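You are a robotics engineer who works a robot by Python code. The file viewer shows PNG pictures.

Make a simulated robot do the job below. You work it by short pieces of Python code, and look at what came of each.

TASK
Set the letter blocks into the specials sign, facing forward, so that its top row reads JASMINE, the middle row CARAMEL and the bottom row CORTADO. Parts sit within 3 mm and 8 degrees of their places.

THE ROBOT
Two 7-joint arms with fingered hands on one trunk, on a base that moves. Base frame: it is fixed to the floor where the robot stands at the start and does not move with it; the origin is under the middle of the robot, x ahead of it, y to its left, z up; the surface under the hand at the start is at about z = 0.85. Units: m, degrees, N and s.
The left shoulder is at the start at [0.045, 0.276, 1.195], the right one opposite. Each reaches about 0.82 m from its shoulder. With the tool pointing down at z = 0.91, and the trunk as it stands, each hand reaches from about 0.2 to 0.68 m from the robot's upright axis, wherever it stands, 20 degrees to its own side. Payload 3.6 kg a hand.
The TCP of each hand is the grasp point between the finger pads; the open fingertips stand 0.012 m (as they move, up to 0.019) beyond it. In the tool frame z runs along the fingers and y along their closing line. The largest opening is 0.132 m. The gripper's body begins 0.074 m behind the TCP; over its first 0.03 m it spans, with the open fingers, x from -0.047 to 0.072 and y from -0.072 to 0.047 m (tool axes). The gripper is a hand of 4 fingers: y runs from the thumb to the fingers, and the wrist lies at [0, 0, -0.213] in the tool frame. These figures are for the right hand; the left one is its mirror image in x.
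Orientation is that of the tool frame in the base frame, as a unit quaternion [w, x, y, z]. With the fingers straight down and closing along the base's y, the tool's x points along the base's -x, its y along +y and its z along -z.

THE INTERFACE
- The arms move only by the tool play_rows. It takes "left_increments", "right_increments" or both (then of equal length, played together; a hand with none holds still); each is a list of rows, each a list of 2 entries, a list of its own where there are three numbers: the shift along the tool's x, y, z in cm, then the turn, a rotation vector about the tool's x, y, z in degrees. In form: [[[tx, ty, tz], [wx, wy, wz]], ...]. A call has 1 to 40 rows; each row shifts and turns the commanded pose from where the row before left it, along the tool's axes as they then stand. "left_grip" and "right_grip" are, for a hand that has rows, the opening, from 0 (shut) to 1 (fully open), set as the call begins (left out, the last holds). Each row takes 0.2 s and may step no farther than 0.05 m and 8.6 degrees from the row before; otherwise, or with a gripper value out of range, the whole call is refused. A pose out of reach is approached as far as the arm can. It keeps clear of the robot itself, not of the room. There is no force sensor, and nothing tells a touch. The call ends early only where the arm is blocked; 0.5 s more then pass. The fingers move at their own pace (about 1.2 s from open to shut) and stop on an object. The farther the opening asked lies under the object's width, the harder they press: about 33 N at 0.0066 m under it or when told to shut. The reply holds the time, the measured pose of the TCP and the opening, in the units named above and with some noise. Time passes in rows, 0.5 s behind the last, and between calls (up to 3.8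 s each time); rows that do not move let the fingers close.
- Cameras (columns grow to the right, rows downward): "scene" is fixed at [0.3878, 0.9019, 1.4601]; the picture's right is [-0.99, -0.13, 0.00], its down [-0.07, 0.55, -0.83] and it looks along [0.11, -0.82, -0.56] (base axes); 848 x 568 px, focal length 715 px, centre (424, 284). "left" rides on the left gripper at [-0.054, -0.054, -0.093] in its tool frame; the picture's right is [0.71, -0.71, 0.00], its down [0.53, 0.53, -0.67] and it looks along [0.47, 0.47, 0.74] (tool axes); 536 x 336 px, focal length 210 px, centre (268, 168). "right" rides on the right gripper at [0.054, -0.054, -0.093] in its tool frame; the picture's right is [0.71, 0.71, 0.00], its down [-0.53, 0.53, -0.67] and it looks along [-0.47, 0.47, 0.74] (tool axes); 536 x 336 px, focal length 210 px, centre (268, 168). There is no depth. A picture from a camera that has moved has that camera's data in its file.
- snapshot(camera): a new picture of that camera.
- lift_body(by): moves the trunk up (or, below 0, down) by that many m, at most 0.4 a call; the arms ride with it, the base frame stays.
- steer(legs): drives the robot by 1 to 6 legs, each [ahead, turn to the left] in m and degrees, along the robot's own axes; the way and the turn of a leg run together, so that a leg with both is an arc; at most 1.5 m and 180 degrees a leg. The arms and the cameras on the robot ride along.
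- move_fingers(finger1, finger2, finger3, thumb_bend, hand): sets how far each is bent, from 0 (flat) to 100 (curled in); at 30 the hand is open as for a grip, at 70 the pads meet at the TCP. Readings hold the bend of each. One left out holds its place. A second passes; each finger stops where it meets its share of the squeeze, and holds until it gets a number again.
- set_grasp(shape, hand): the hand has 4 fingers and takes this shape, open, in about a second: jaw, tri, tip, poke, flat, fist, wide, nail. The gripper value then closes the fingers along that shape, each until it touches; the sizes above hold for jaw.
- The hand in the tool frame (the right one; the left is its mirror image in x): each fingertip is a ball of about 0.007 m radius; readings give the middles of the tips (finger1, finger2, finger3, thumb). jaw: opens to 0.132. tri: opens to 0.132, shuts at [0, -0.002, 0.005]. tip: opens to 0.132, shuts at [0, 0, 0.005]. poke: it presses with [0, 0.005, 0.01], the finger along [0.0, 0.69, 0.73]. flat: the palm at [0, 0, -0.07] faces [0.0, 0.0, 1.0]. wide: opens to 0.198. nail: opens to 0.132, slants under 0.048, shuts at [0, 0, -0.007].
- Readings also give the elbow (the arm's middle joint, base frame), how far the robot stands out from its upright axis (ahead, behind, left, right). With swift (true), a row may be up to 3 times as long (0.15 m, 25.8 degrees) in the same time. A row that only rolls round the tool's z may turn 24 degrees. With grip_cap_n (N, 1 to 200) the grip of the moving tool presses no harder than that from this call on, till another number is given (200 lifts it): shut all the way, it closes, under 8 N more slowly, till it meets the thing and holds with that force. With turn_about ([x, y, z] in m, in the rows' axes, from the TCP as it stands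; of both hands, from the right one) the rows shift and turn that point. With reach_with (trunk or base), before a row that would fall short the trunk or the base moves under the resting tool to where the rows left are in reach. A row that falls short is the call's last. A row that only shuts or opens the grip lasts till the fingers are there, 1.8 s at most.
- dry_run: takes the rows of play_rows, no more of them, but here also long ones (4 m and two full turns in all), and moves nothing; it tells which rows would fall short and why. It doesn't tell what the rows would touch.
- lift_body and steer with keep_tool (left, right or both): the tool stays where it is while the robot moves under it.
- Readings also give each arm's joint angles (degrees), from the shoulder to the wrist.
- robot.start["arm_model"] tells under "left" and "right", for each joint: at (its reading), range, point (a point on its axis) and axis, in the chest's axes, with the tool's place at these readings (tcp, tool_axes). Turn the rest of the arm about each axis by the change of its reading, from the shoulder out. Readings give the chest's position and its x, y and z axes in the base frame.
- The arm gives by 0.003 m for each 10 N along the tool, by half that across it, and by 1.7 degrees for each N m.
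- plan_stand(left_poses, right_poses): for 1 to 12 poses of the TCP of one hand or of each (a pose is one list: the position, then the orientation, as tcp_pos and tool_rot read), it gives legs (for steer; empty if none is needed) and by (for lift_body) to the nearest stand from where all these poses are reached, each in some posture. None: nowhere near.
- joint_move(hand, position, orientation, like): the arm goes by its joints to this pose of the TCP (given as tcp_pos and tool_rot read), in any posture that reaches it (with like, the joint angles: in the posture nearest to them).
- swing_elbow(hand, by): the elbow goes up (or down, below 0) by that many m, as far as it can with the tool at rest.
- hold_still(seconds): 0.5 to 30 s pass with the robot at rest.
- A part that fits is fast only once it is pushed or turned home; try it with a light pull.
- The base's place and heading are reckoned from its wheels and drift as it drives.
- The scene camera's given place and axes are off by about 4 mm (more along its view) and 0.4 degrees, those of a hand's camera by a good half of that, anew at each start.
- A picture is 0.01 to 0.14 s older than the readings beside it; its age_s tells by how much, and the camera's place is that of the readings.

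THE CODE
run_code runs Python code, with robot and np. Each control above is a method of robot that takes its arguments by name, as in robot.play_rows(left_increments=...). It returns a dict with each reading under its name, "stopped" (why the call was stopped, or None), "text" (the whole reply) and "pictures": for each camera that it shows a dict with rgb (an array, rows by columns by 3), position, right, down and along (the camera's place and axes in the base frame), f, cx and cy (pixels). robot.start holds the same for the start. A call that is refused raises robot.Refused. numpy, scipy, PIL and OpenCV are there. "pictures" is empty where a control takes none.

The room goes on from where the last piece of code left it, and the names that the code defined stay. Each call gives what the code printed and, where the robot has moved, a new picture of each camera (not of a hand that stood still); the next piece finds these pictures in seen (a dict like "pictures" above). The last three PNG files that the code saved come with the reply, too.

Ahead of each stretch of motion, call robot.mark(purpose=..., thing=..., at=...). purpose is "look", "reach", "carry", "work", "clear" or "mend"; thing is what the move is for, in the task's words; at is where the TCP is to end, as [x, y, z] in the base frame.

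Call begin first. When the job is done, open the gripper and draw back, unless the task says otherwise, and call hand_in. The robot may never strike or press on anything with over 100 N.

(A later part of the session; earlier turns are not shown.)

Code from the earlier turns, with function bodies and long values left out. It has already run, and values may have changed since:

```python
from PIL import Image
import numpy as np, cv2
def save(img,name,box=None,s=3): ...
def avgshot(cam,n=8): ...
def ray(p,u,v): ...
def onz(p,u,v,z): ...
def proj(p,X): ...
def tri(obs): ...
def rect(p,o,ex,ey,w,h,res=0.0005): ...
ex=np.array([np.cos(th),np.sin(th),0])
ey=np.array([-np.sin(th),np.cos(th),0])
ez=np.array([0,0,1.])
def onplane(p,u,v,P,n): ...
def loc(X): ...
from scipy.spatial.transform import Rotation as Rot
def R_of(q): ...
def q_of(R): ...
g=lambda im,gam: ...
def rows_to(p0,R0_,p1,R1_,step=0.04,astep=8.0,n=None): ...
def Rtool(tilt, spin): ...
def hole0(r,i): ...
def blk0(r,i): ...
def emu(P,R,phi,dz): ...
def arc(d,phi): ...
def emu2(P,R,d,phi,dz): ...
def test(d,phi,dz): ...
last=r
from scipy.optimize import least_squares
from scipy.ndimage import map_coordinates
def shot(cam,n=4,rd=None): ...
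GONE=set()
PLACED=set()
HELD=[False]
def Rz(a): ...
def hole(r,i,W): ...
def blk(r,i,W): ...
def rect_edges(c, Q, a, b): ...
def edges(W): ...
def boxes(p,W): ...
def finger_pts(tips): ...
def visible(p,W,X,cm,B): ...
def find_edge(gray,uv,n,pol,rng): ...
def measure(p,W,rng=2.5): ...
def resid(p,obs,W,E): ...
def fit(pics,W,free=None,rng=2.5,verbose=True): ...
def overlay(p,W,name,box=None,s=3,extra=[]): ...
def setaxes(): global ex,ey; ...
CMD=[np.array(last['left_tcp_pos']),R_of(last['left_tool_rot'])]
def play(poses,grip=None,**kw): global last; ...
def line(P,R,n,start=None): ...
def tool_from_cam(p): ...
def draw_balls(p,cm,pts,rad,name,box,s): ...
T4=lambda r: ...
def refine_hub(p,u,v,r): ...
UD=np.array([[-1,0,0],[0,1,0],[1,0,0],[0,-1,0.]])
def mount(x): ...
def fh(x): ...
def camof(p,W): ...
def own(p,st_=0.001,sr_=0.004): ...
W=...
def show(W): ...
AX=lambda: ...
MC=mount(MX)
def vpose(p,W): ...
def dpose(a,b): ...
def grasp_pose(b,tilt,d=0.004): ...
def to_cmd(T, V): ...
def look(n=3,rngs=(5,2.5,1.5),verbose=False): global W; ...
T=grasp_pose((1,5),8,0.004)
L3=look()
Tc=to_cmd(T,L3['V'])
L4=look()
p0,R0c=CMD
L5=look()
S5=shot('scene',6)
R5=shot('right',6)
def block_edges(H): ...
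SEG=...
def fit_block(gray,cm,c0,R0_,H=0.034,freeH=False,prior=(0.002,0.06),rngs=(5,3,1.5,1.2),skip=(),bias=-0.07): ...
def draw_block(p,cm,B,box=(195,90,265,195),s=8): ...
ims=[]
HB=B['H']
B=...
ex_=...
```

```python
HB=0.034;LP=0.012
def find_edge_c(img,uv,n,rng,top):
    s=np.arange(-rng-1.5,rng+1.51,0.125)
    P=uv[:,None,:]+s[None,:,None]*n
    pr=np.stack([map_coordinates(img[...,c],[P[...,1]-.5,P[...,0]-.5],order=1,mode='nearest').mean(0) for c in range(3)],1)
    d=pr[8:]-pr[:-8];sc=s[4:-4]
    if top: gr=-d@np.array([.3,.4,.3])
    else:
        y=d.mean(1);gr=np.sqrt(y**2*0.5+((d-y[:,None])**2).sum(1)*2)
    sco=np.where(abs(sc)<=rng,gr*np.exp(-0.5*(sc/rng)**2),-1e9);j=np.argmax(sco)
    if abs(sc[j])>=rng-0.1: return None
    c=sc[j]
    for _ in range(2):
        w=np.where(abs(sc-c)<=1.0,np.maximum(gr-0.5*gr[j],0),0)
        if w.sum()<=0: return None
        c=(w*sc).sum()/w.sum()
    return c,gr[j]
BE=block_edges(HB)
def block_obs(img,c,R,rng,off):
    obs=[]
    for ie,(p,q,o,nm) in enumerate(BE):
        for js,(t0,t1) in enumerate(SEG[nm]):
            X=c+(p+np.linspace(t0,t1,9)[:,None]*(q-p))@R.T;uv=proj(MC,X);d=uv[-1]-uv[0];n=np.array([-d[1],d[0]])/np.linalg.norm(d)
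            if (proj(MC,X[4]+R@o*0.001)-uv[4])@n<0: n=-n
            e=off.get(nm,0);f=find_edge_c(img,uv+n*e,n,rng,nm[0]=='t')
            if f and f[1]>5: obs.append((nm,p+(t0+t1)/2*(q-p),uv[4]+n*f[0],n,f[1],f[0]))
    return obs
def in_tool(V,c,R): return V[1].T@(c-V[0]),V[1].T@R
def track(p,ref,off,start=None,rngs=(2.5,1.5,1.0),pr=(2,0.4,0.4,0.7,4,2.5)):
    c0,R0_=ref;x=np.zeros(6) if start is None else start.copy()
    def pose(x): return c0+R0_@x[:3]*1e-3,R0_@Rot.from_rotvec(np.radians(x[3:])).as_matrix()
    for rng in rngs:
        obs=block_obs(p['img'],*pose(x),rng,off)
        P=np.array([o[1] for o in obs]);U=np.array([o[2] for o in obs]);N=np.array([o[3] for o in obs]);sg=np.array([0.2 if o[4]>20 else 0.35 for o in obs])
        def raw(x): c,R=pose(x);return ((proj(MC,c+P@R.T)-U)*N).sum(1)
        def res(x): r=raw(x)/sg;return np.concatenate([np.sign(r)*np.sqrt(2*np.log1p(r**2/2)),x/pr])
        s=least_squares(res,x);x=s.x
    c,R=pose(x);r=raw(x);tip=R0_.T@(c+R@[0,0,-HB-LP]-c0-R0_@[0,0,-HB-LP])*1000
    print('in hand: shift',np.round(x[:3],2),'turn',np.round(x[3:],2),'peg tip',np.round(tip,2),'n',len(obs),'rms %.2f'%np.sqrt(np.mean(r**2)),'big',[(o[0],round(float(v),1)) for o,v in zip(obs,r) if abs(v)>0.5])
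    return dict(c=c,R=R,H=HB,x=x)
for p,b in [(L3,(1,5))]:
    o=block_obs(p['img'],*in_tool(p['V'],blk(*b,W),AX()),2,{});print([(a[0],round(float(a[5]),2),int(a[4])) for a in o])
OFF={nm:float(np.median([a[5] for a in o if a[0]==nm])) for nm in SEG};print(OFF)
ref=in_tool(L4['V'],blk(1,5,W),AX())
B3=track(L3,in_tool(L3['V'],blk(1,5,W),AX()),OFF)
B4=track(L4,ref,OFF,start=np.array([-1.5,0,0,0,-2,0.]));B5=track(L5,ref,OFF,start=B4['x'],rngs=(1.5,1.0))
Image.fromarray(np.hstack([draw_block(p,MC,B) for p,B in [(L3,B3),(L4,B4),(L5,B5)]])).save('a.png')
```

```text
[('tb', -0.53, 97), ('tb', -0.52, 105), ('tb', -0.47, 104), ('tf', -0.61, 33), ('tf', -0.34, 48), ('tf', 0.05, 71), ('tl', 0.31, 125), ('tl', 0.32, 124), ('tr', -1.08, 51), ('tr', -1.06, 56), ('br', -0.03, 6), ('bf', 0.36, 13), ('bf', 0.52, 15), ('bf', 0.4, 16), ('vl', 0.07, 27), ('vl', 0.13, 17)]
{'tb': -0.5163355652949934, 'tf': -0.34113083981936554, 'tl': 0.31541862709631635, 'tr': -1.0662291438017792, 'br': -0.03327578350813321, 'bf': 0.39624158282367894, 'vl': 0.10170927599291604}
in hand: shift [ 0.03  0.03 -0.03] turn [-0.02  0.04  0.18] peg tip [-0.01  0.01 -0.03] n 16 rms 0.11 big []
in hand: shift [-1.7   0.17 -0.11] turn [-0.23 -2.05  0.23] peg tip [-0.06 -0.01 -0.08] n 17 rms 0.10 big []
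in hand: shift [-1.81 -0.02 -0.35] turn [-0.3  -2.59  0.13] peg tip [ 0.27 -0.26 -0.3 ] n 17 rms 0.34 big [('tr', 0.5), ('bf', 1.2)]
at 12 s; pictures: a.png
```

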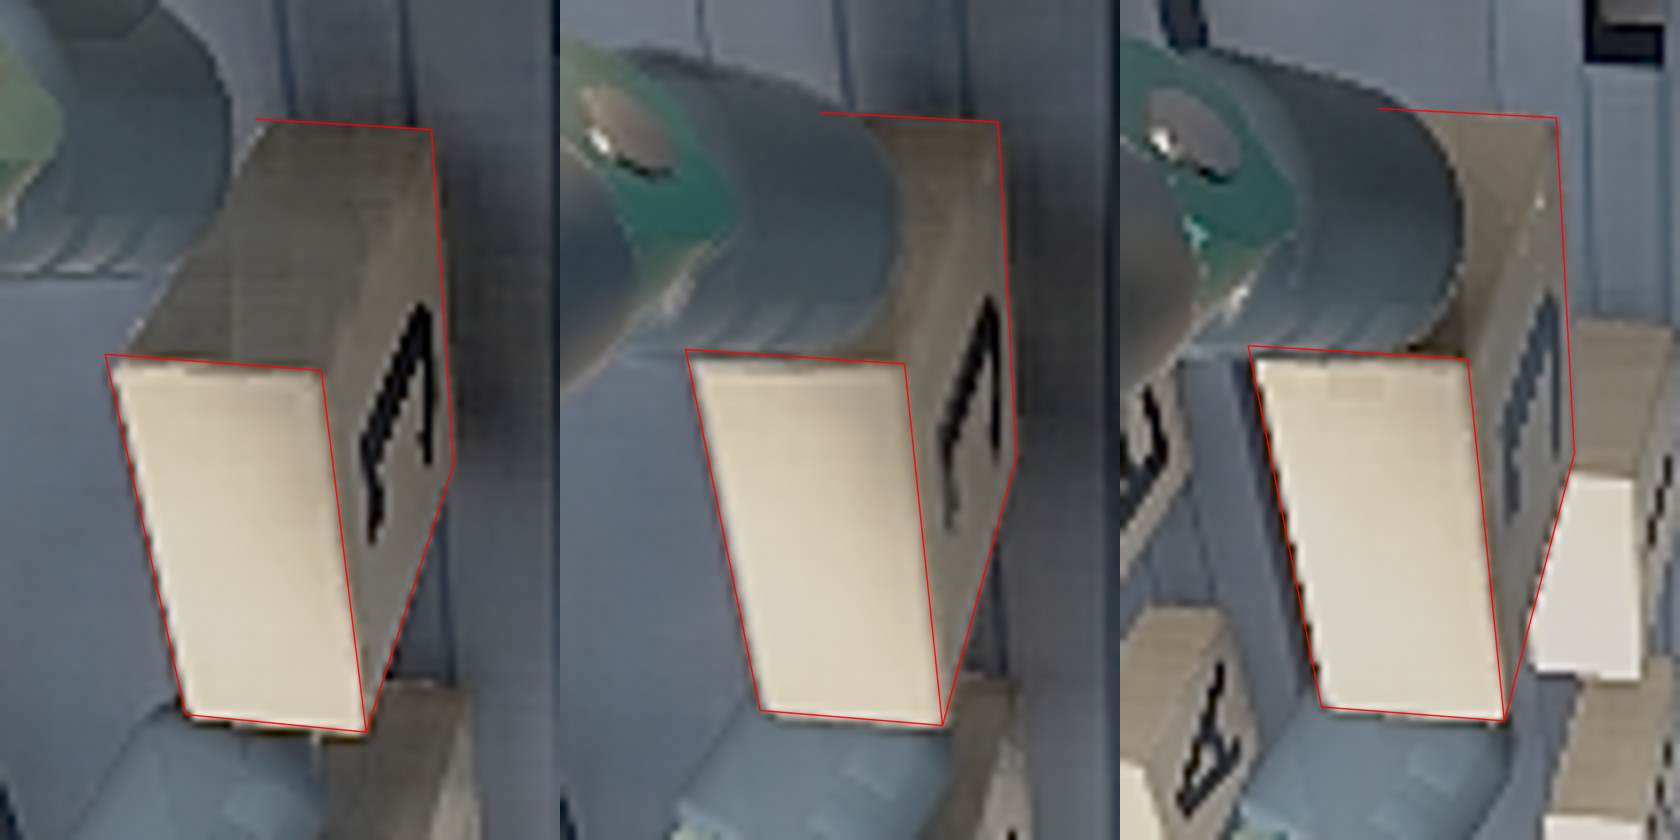

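```python
OFF=dict(tb=-0.45,tf=-0.4,tl=-0.05,tr=-0.7,br=0,bf=0.3,vl=0.1)
def world_boxes():
    Q=Rz(W['syaw']);Qr=Rz(W['ryaw']);B=[]
    for r in range(3):
        B.append(('step%d'%r,hole(r,3,W)-ez*0.06,Q,np.array([0.026,0.172,0.06])))
        B.append(('rack%d'%r,blk(r,4,W)-ez*(HB+0.01),Qr,np.array([0.015,0.272,0.01])))
        for i in range(9):
            if (r,i) not in GONE: B.append(('b%d%d'%(r,i),blk(r,i,W)-ez*HB/2,Qr,np.array([.007,.016,HB/2])))
        for i in range(7):
            if (r,i) in PLACED: B.append(('s%d%d'%(r,i),hole(r,i,W)+ez*HB/2,Q,np.array([.007,.016,HB/2])))
    B.append(('board',hole(2,3,W)+Q[:,0]*0.03,Q,np.array([0.004,0.172,0.096])))
    return B
def hand_spheres(r,Bk=None):
    P=[];rad=[];nm=[]
    f=(r-0.0303)/(0.073-0.0303)
    for k,u in enumerate(UD):
        J=[(0.035,-0.078),(0.0513+f*0.008,-0.036-f*0.004),(0.0431+f*0.026,-0.0086-f*0.0046),(r,0.005)]
        for (a,b),ra in zip(zip(J[:-1],J[1:]),(0.009,0.008,0.0065)):
            for s in np.linspace(0,1,6): P.append(u*(a[0]+s*(b[0]-a[0]))+[0,0,a[1]+s*(b[1]-a[1])]);rad.append(ra);nm.append('f%d'%k)
    if Bk is not None:
        for x in (-1,1):
            for y in (-1,0,1):
                for pt in ([x*.007,y*.016,-HB],[x*.007,y*.016,-HB/2],[x*.0035,y*.0085,-HB-LP]): P.append(Bk['c']+Bk['R']@pt);rad.append(0);nm.append('blk')
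    return np.array(P),np.array(rad),nm
def clearance(poses,r,Bk=None,per=False):
    P,rad,nm=hand_spheres(r,Bk);out=[];B=world_boxes()
    for p,R in poses:
        X=p+P@R.T;best=(9,'','')
        for n,c,Q,h in B:
            d=abs((X-c)@Q)-h;d=np.linalg.norm(np.maximum(d,0),axis=1)+np.minimum(d.max(1),0)-rad;j=d.argmin()
            if d[j]<best[0]: best=(d[j],nm[j],n)
        out.append(best)
    return out
def curve(A,Bp,up0,up1,top,vmax=0.04,acc=0.010,lead0=ez,lead1=ez):
    # straight for up0, one arch over `top`, straight for up1
    a=A[0]+lead0*up0;b=Bp[0]+lead1*up1
    c1=a+lead0*max(top-a[2],0.008);c2=b+lead1*max(top-b[2],0.008)
    C=[a,c1,c1+(c2-c1)*0.15,c1+(c2-c1)*0.85,c2,b];t=np.linspace(0,1,300)[:,None]
    from math import comb
    pts=sum(comb(5,i)*t**i*(1-t)**(5-i)*C[i] for i in range(6))
    pts=np.vstack([A[0],pts,Bp[0]]);s=np.r_[0,np.cumsum(np.linalg.norm(np.diff(pts,axis=0),axis=1)+1e-9)];L=s[-1]
    ss=np.linspace(0,L,2000);mid=(ss[1:]+ss[:-1])/2
    v=np.minimum(vmax,np.minimum(np.sqrt(2*acc*mid+0.002**2),np.sqrt(2*acc*0.7*(L-mid)+0.001**2)));tt=np.r_[0,np.cumsum(np.diff(ss)/v)]
    n=int(np.ceil(tt[-1]));sr=np.interp(np.arange(1,n+1)*tt[-1]/n,tt,ss)
    rv=Rot.from_matrix(A[1].T@Bp[1]).as_rotvec();out=[]
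    for x in sr:
        w=np.clip((x-up0)/(L-up0-up1),0,1);w=w*w*(3-2*w)
        out.append((np.array([np.interp(x,s,pts[:,k]) for k in range(3)]),A[1]@Rot.from_rotvec(rv*w).as_matrix()))
    return out
def dense(A,poses,k=4):
    out=[];p=A[0]
    for P,R in poses:
        out+=[(p+(P-p)*j/k,R) for j in range(1,k+1)];p=P
    return out
def place_pose(h,Bk,tipz,lean=1.0):
    # tool pose with the peg's tip centred tipz above the hole's rim, block leaning `lean` degrees to the front
    Rb=Rot.from_rotvec(-ey*np.radians(lean)).as_matrix()@Rz(W['syaw']);R=Rb@Bk['R'].T
    return hole(*h,W)+tipz*ez-R@(Bk['c']+Bk['R']@[0,0,-HB-LP]),R
def off_of(p): return p['V'][0]-p['cmd'][0],p['V'][1]@p['cmd'][1].T
def cmd_of(T,o): return T[0]-o[0],o[1].T@T[1]
def go(path,o,grip=None,**kw): return play([cmd_of(T,o) for T in path],grip,**kw)
B5=track(L5,ref,OFF,start=B4['x'],rngs=(1.5,1.0))
T=place_pose((2,0),B5,0.006)
path=curve(L5['V'],T,0,0.004,T[0][2]+0.03)
cl=clearance(dense(L5['V'],path),0.03,B5);print(len(path),[(round(c[0]*1000),c[1],c[2]) for c in cl[3::4]])
for tz in (0.006,-0.006,-0.011): print(clearance([place_pose((2,0),B5,tz)],0.034))
```

```text
in hand: shift [-1.92  0.02 -0.13] turn [-0.45 -2.56 -0.11] peg tip [ 0.13 -0.34 -0.08] n 16 rms 0.20 big [('tr', 0.5)]
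15 [(45, 'blk', 'b16'), (55, 'blk', 'b14'), (68, 'blk', 'b14'), (80, 'blk', 'b05'), (83, 'blk', 'b04'), (88, 'blk', 'b04'), (99, 'blk', 'step1'), (82, 'blk', 'step1'), (66, 'blk', 'step2'), (43, 'blk', 'step2'), (30, 'blk', 'step2'), (24, 'f0', 'board'), (11, 'f0', 'board'), (6, 'f0', 'board'), (6, 'blk', 'step2')]
[(np.float64(0.005771630168104844), 'f0', 'board')]
[(np.float64(0.005771630168104844), 'f0', 'board')]
[(np.float64(0.005771630168104844), 'f0', 'board')]
at 12 s; pictures: none, as the robot has not moved
```

```python
path=curve(L5['V'],T,0,0.004,T[0][2]+0.02)
go(path,off_of(L5))
L6=look();B6=track(L6,ref,OFF,start=B5['x'],rngs=(1.5,1.0))
def tip_err(p,Bk,h):
    V=p['V'];Q=Rz(W['syaw']);tip=V[0]+V[1]@(Bk['c']+Bk['R']@[0,0,-HB-LP])
    e=(tip-hole(*h,W))@Q*1000;a=np.degrees(Rot.from_matrix(Q.T@V[1]@Bk['R']).as_rotvec())
    print('peg tip rel. hole',np.round(e,2),'angles',np.round(a,2));return e
tip_err(L6,B6,(2,0))
S6=shot('scene',4)
overlay(L6,W,'a.png',None,3);Image.fromarray(draw_block(L6,MC,B6)).save('b.png');save(g(S6['img'],0.7),'c.png',(160,250,330,440),6)
```

```text
t 15.7 rows 14 stop None err mm [-1.5 -1.   0.8] deg [-0.03  0.12  0.03] open 0.0456 q [55.4, 91.3, -78.2, 76.3, -80.2, 62.3, -95.4] chest [-0.0452, 0.0328, 1.2918]
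look: 31 edges, res 0.17; vis-read [ 3.15 -1.08  0.53] [ 0.    0.07 -0.17] vis-cmd [ 0.27 -0.57  1.53] [-0.18  0.05 -0.28] sd [0.32 0.29 0.39]
in hand: shift [-2.52 -0.31 -0.24] turn [-0.36 -2.92  0.25] peg tip [-0.17 -0.59 -0.18] n 16 rms 0.29 big [('tf', -0.7), ('bf', 0.7)]
peg tip rel. hole [ 1.35 -1.97  4.63] angles [ 0.1  -1.32  0.17]
at 16 s; pictures: scene, left, a.png, b.png, c.png
```

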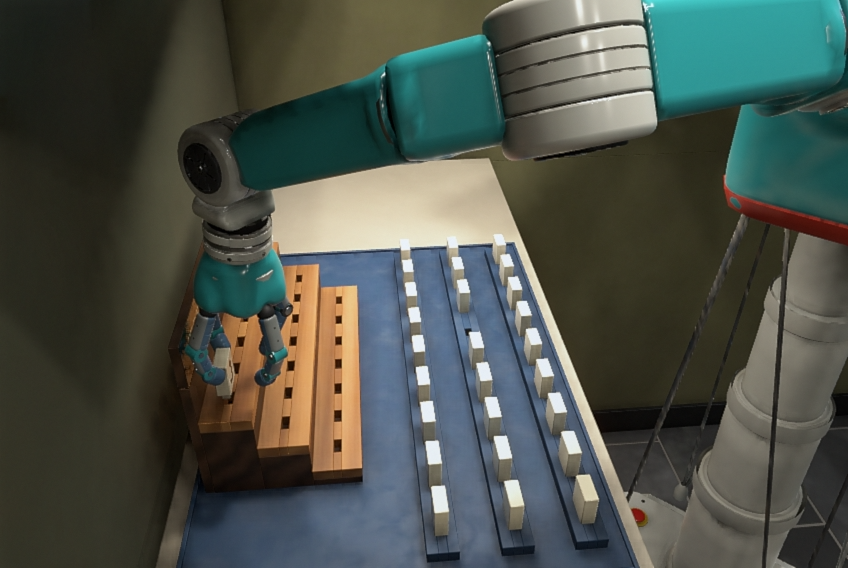

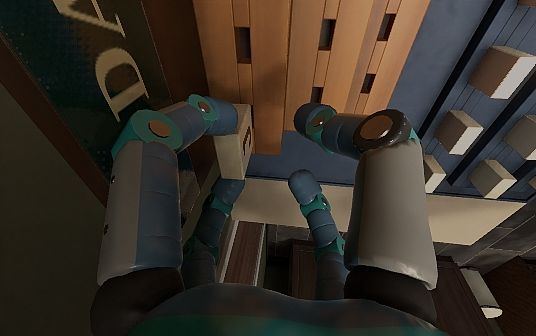

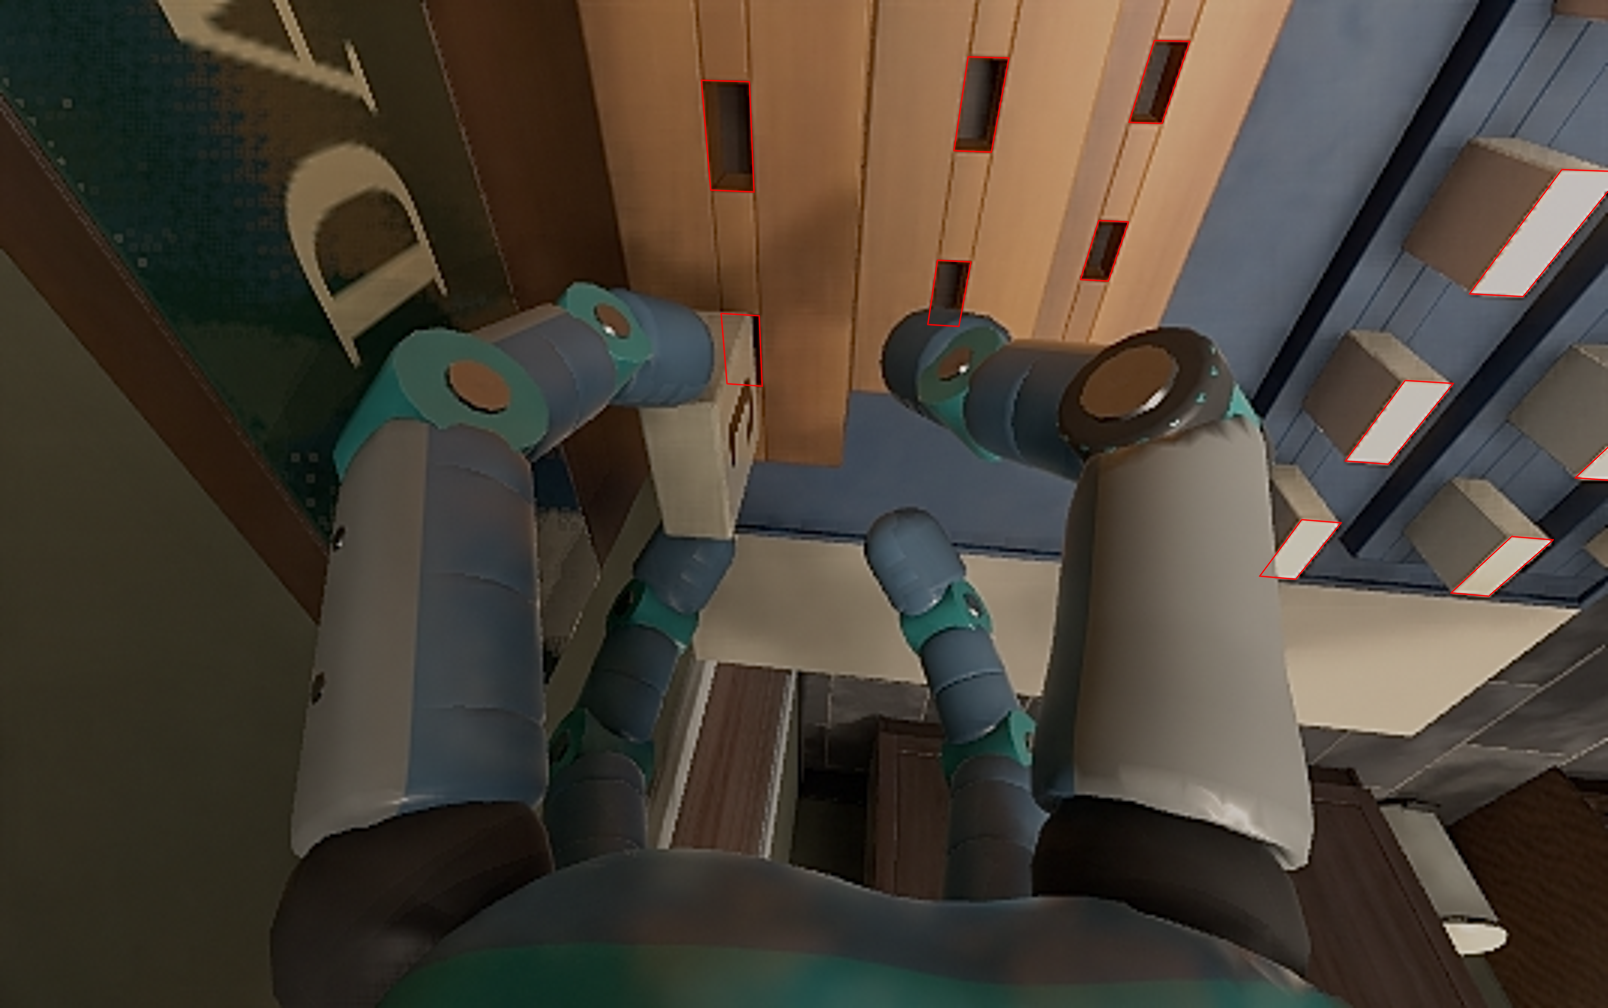

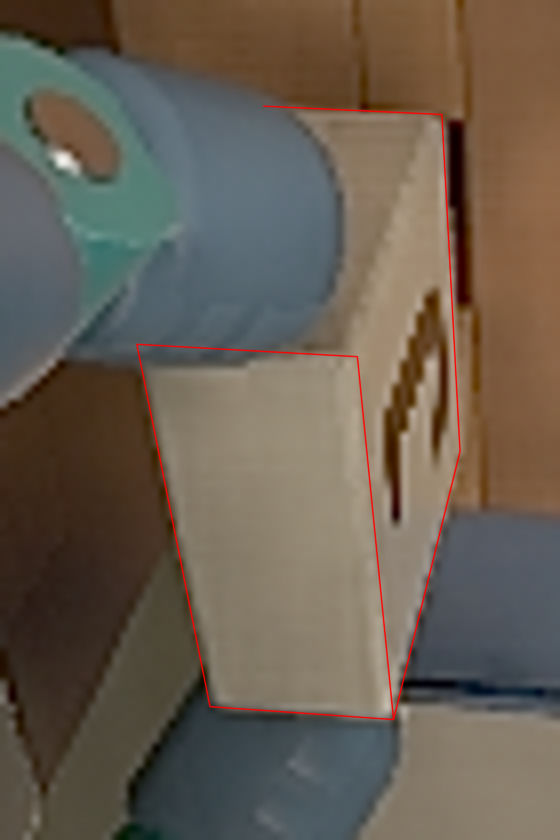

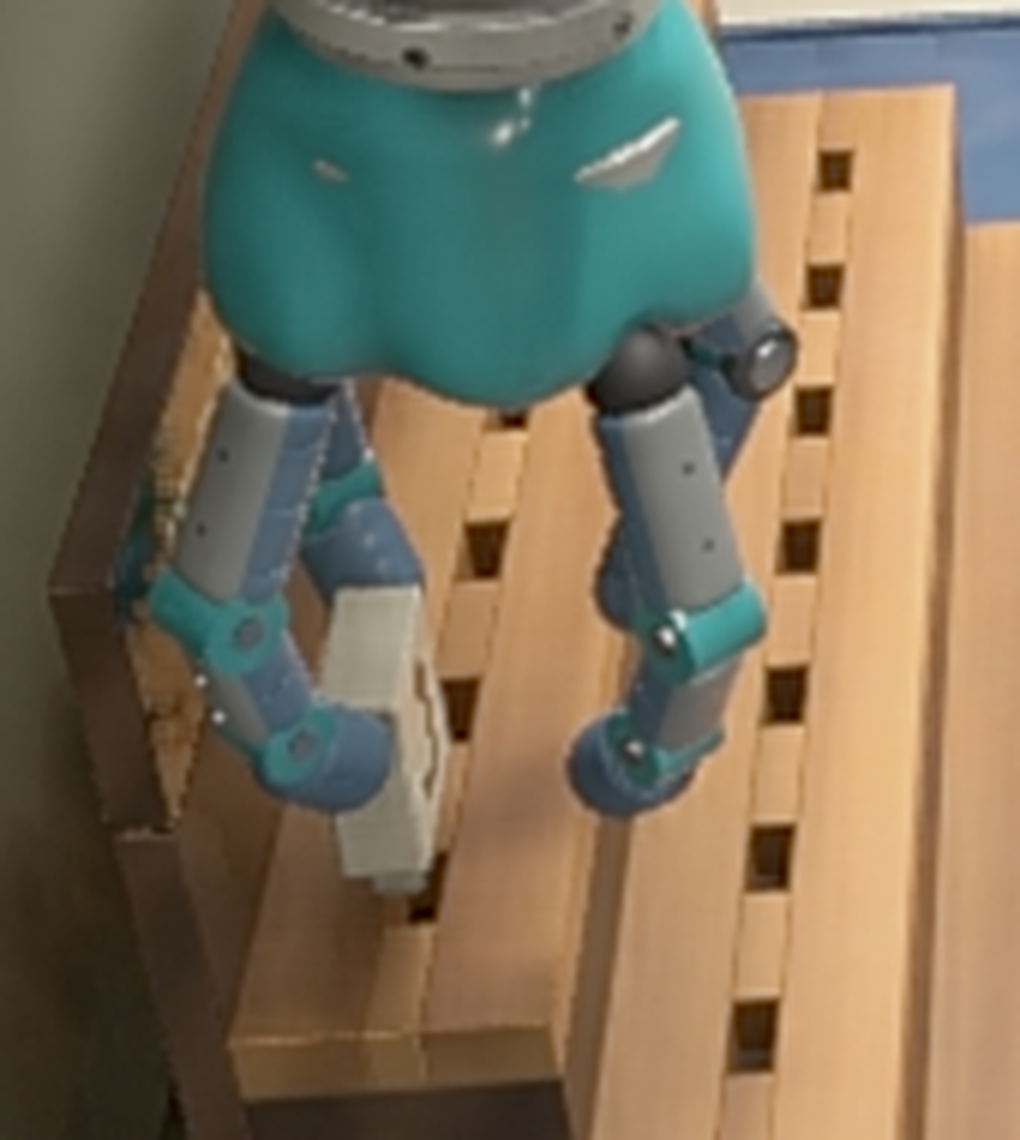

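```python
def block_wire(V,Bk,peg=(0.0035,0.0085)):
    c=V[0]+V[1]@Bk['c'];R=V[1]@Bk['R'];E=[]
    for a,b,z in [(0.007,0.016,0),(0.007,0.016,-HB),(*peg,-HB-LP)]: E+=[e[:2] for e in rect_edges(c+R@[0,0,z],R,a,b)]
    return E
overlay(S6,W,'a.png',(205,340,245,412),16,extra=block_wire(L6['V'],B6))
save(g(S6['img'],0.8),'b.png',(205,340,245,412),16)
a=np.hstack([np.array(Image.open(f)) for f in ('a.png','b.png')]);Image.fromarray(a).save('a.png')
Image.fromarray(np.hstack([np.array(Image.fromarray(g(p['img'],0.6)).crop((205,95,260,185)).resize((550,900),Image.BICUBIC)) for p in (L4,L5,L6)])).save('b.png')
```

```text
at 16 s; pictures: a.png, b.png
```

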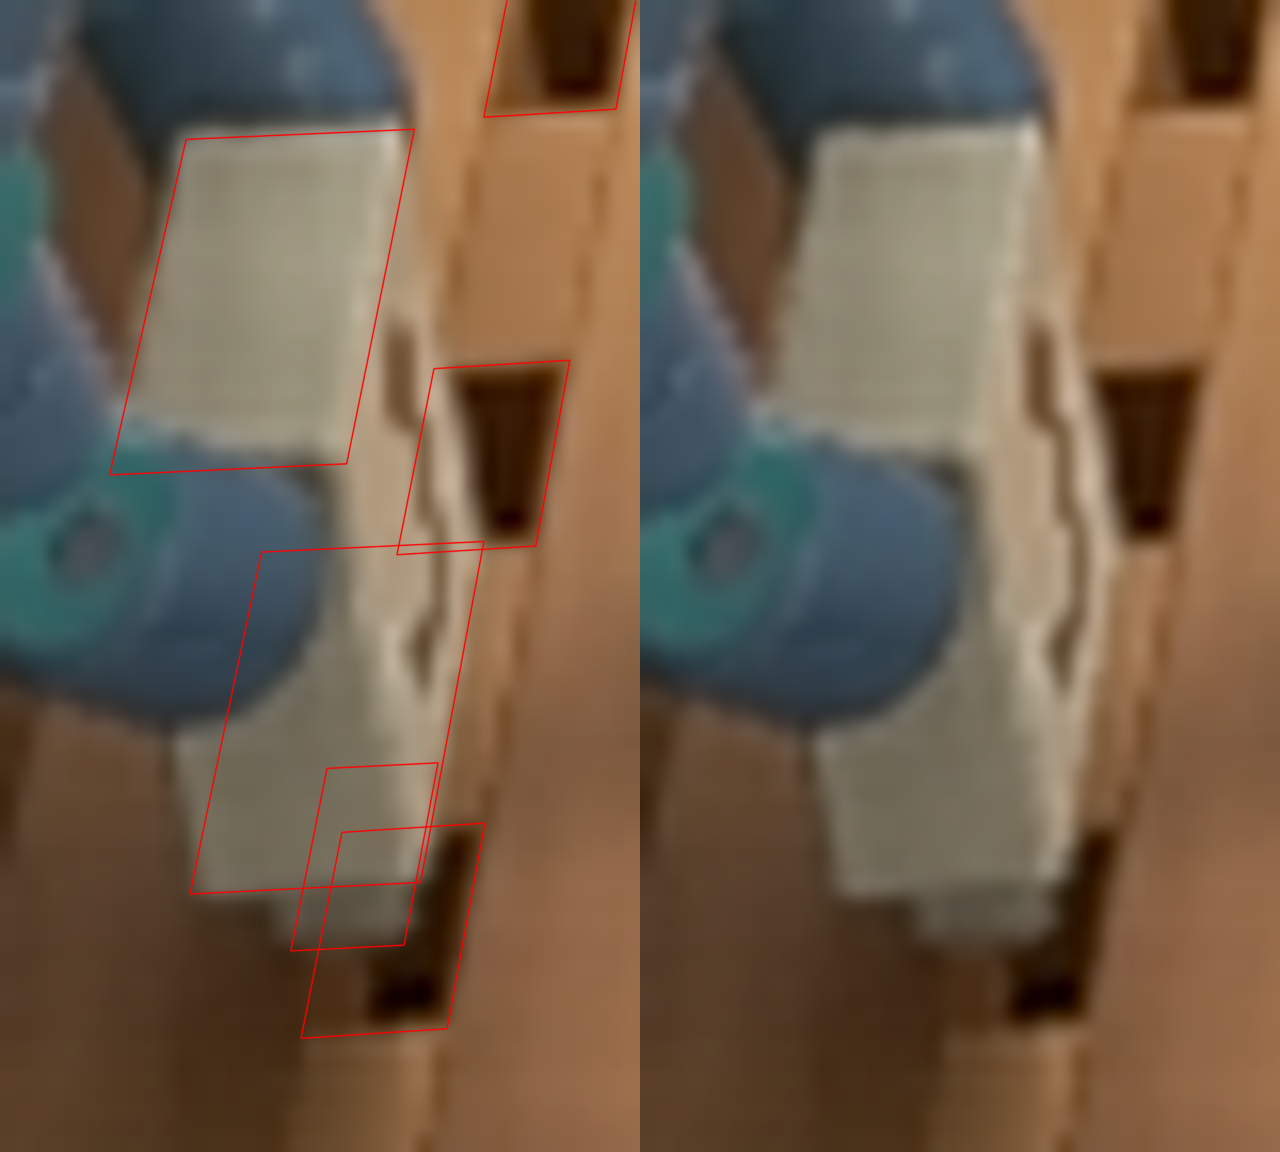

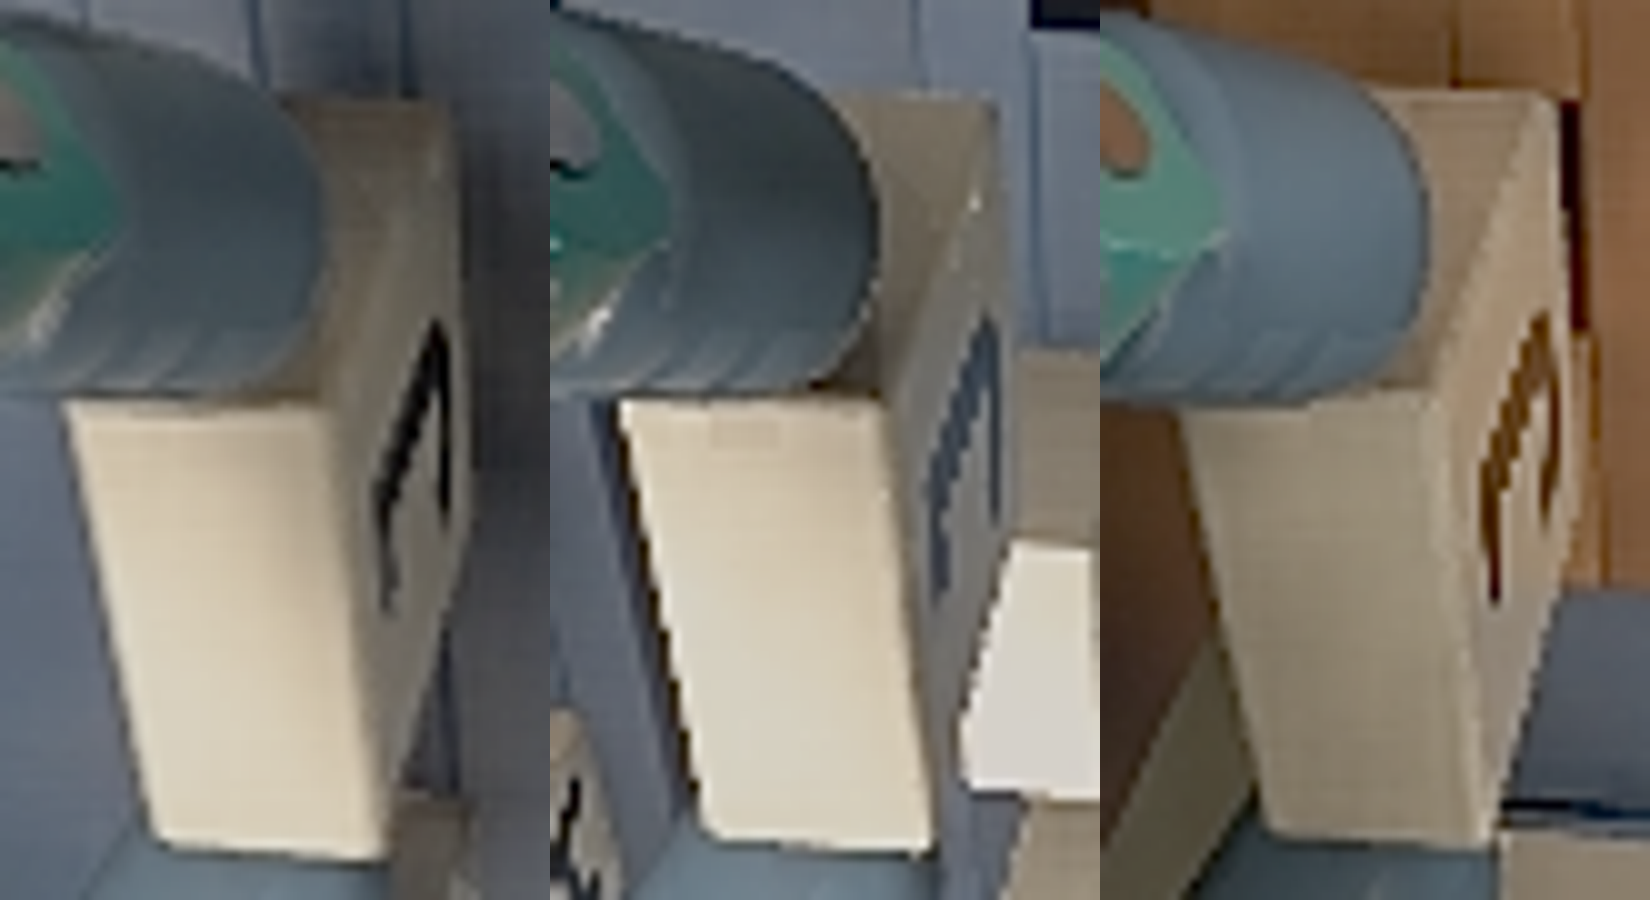

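```python
print(last['left_fingertips'])
T=place_pose((2,0),B6,0.0012,lean=1.3)
go([(T[0]+0.0015*ez,T[1]),T],off_of(L6))
L7=look();B7=track(L7,ref,OFF,start=B6['x'],rngs=(1.5,1.0));tip_err(L7,B7,(2,0));print(last['left_fingertips'])
S7=shot('scene',6)
overlay(S7,W,'a.png',(205,340,245,412),16,extra=block_wire(L7['V'],B7,(0.004,0.009)))
save(g(S7['img'],0.8),'b.png',(205,340,245,412),16)
a=np.hstack([np.array(Image.open(f)) for f in ('a.png','b.png')]);Image.fromarray(a).save('a.png');Image.fromarray(draw_block(L7,MC,B7)).save('b.png')
```

```text
[[-0.0299, 0.0005, 0.0051], [0.0007, 0.029, 0.0045], [0.0288, -0.0001, 0.005], [0.0005, -0.0292, 0.0049]]
t 16.6 rows 2 stop None err mm [-2.1  0.7  1.5] deg [0.08 0.1  0.2 ] open 0.0455 q [54.9, 91.6, -78.3, 76.9, -80.2, 61.6, -95.3] chest [-0.0451, 0.0328, 1.2918]
look: 32 edges, res 0.19; vis-read [1.31 0.5  0.79] [ 0.05 -0.01 -0.2 ] vis-cmd [-0.53 -0.64  2.38] [ 0.01 -0.12 -0.09] sd [0.31 0.27 0.37]
in hand: shift [-2.61 -0.59 -0.15] turn [ 0.32 -3.11  0.33] peg tip [-0.12 -0.33 -0.08] n 16 rms 0.25 big [('tf', -0.7)]
peg tip rel. hole [-0.61  0.41  2.2 ] angles [ 0.88 -1.65  0.25]
[[-0.0299, 0.0005, 0.0051], [0.0007, 0.029, 0.0045], [0.0288, -0.0001, 0.005], [0.0005, -0.0292, 0.0049]]
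at 17 s; pictures: scene, a.png, b.png
```

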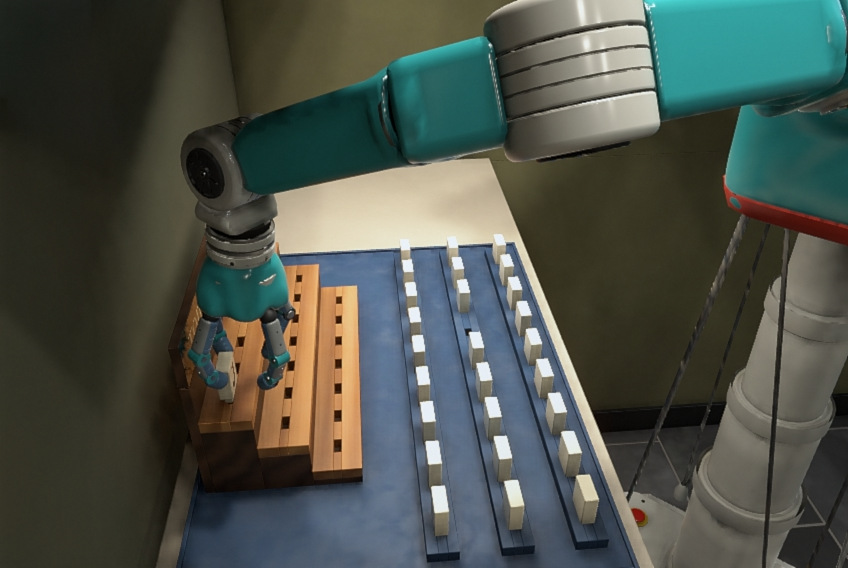

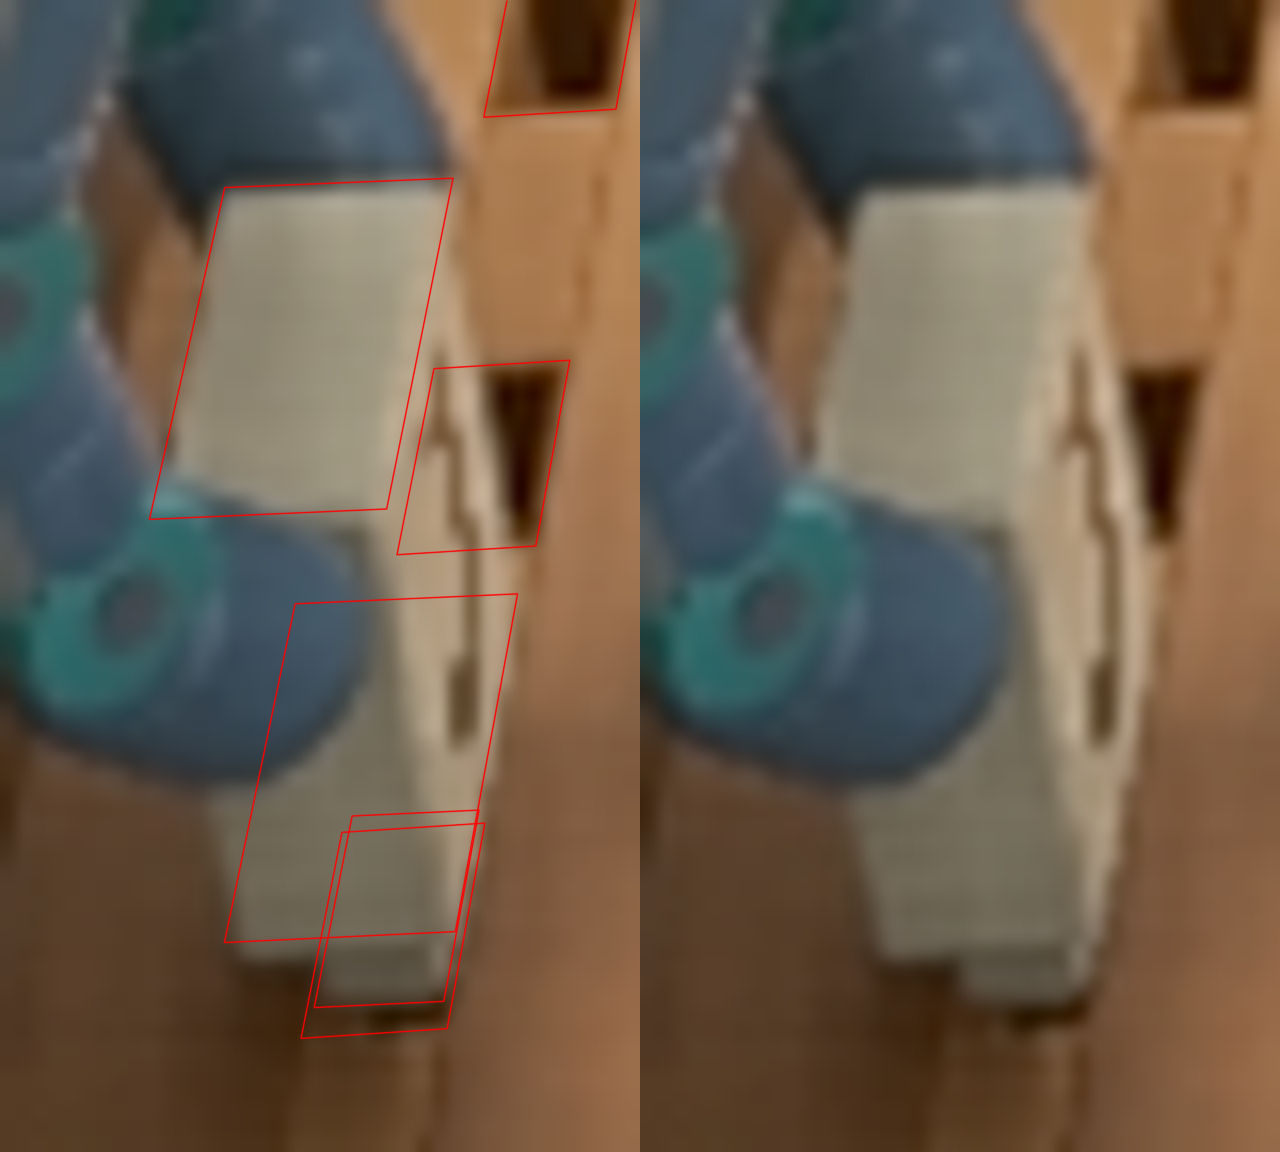

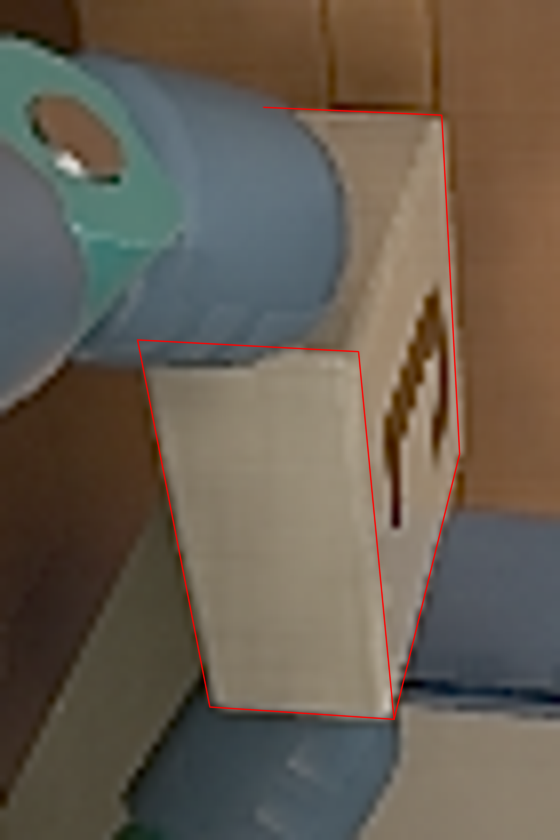

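```python
def insert(p,Bk,h,depth=0.006,lean=1.3,z0=None):
    T=place_pose(h,Bk,0,lean)
    e=tip_err(p,Bk,h)[2]*1e-3
    zs=[max(e-0.003,0.0012)]
    while zs[-1]-0.004>-depth+0.001: zs.append(zs[-1]-0.004)
    zs.append(-depth)
    return go([(T[0]+z*ez,T[1]) for z in zs],off_of(p))
insert(L7,B7,(2,0))
L8=look();B8=track(L8,ref,OFF,start=B7['x'],rngs=(2.5,1.5,1.0));tip_err(L8,B8,(2,0))
S8=shot('scene',4)
overlay(S8,W,'a.png',(205,340,245,412),16,extra=block_wire(L8['V'],B8,(0.004,0.009)))
save(g(S8['img'],0.8),'b.png',(205,340,245,412),16)
a=np.hstack([np.array(Image.open(f)) for f in ('a.png','b.png')]);Image.fromarray(a).save('a.png');Image.fromarray(draw_block(L8,MC,B8)).save('b.png')
```

```text
peg tip rel. hole [-0.61  0.41  2.2 ] angles [ 0.88 -1.65  0.25]
t 17.7 rows 3 stop None err mm [-2.5  0.7  1.5] deg [-0.02  0.3  -0.18] open 0.0453 q [53.8, 90.9, -78.1, 75.3, -78.5, 60.8, -97.6] chest [-0.045, 0.0328, 1.2918]
look: 31 edges, res 0.17; vis-read [ 1.64 -1.58 -0.27] [-0.06 -0.02 -0.28] vis-cmd [-0.62 -0.27  2.52] [-0.09  0.23 -0.36] sd [0.3  0.25 0.36]
in hand: shift [-2.49 -0.26 -0.11] turn [-0.18 -3.45 -0.79] peg tip [ 0.28 -0.42 -0.03] n 15 rms 0.25 big [('tf', -0.7)]
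peg tip rel. hole [ 0.03  0.09 -5.94] angles [-0.62 -1.3  -1.38]
at 18 s; pictures: scene, left, a.png, b.png
```

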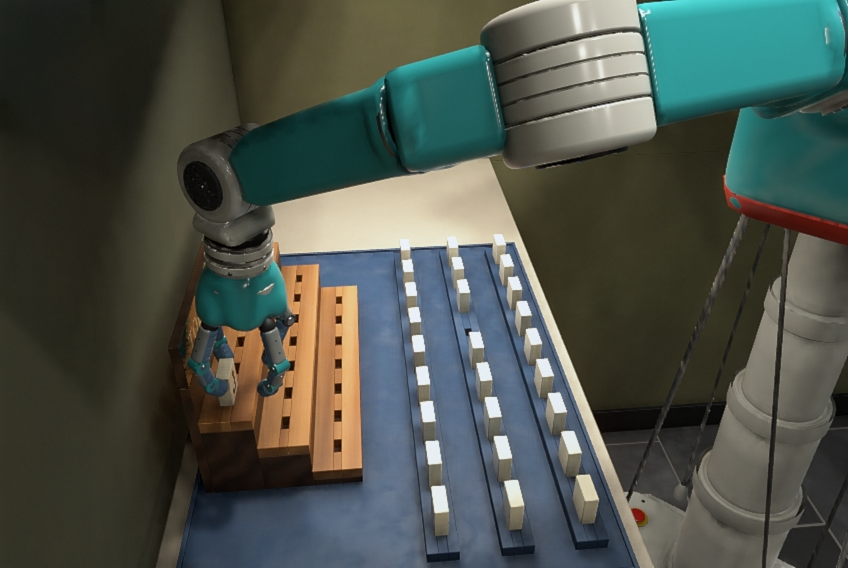

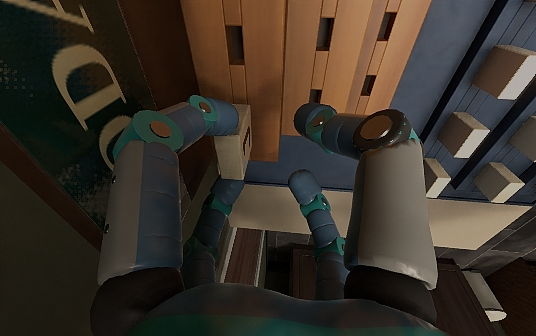

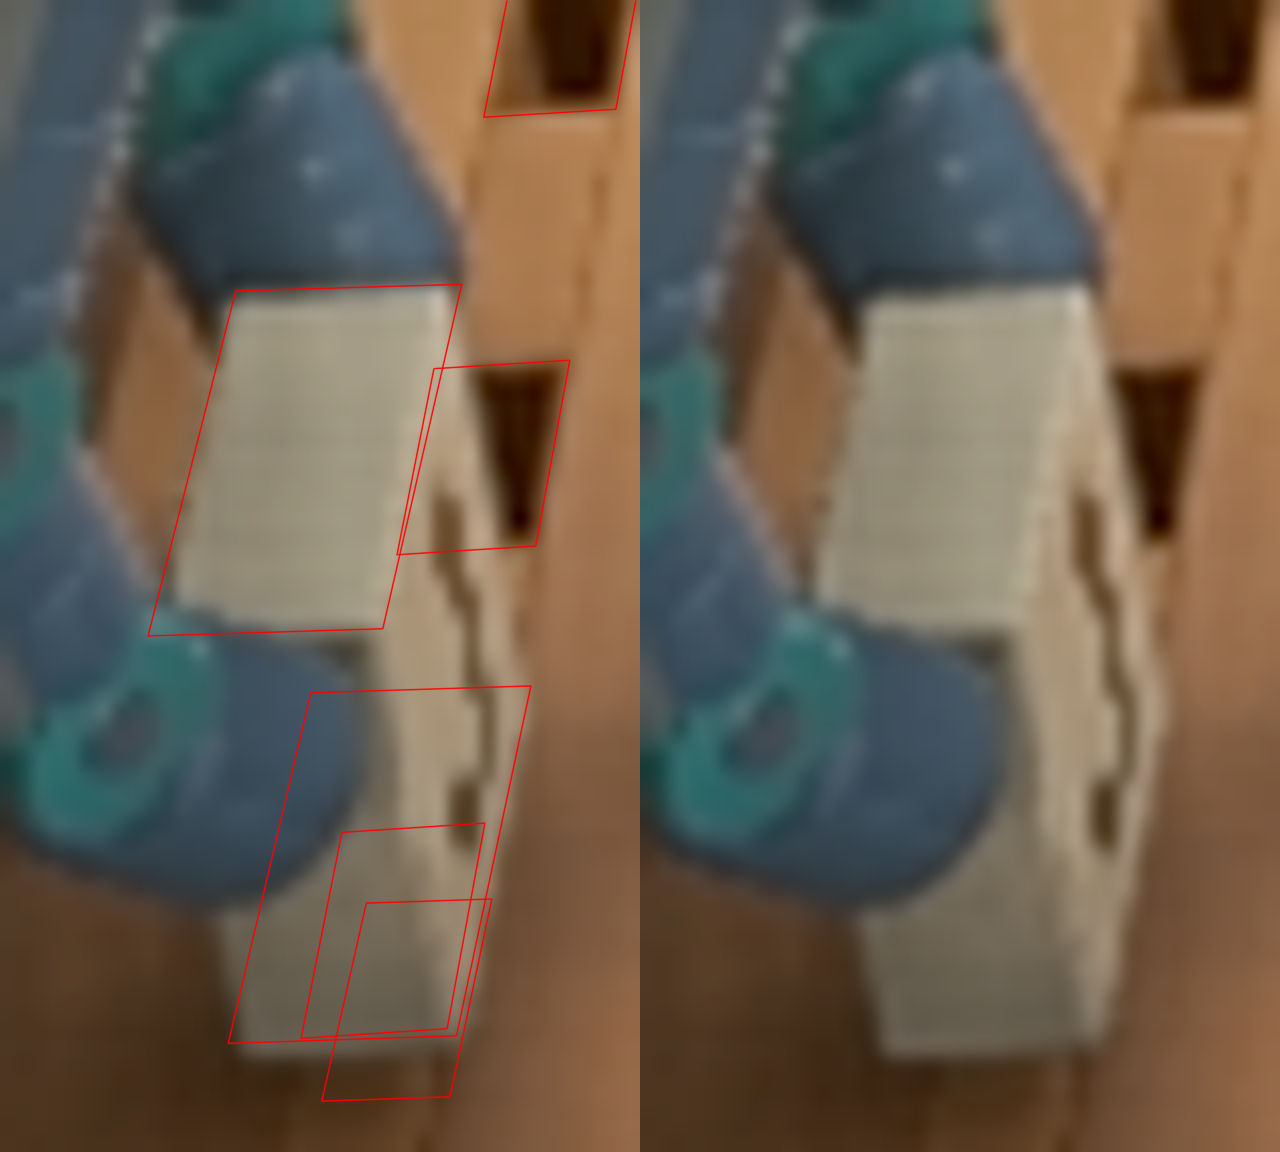

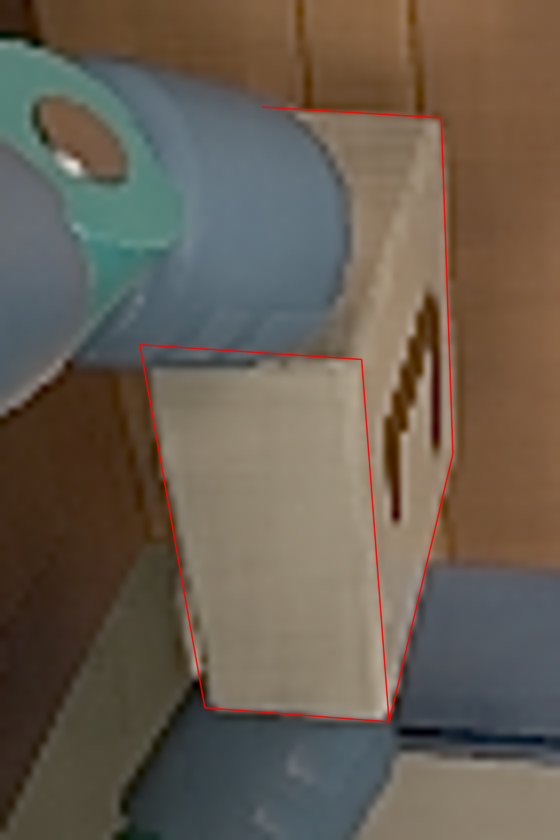

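```python
robot.mark(purpose='clear',thing='letter block J',at=list(map(float,CMD[0]+0.03*ez)))
play([tuple(CMD)],grip=0.42)
HELD[0]=False;PLACED.add((2,0))
L9=look();print(last['left_fingertips'])
def seated(p,h,rngs=(3,2,1.2)):
    return track(p,in_tool(p['V'],hole(*h,W)+HB*ez,Rz(W['syaw'])),OFF,rngs=rngs,pr=(0.7,0.7,2,1.5,2,3))
B9=seated(L9,(2,0))
S9=shot('scene',4)
overlay(S9,W,'a.png',(205,340,245,412),16,extra=block_wire(L9['V'],B9,(0.004,0.009))[:8])
save(g(S9['img'],0.8),'b.png',(205,340,245,412),16)
a=np.hstack([np.array(Image.open(f)) for f in ('a.png','b.png')]);Image.fromarray(a).save('a.png');Image.fromarray(draw_block(L9,MC,B9)).save('b.png')
```

```text
t 18.4 rows 1 stop None err mm [-2.5  0.8  1.9] deg [-0.18  0.26 -0.05] open 0.0555 q [53.9, 90.9, -78.1, 75.3, -78.5, 60.8, -97.6] chest [-0.0451, 0.0329, 1.2918]
look: 29 edges, res 0.17; vis-read [ 1.66 -1.51 -0.53] [-0.08  0.03 -0.26] vis-cmd [-0.53  0.01  2.67] [-0.1   0.25 -0.33] sd [0.3  0.26 0.37]
[[-0.0339, -0.0009, 0.0045], [0.0009, 0.0347, 0.0051], [0.0348, 0.0001, 0.0042], [-0.0001, -0.0342, 0.0051]]
in hand: shift [-0.02  0.48  1.29] turn [-0.87 -0.8   0.98] peg tip [ 0.63 -0.21  1.3 ] n 17 rms 0.36 big [('tr', 1.3), ('vl', 0.6)]
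at 18 s; pictures: scene, left, a.png, b.png
```

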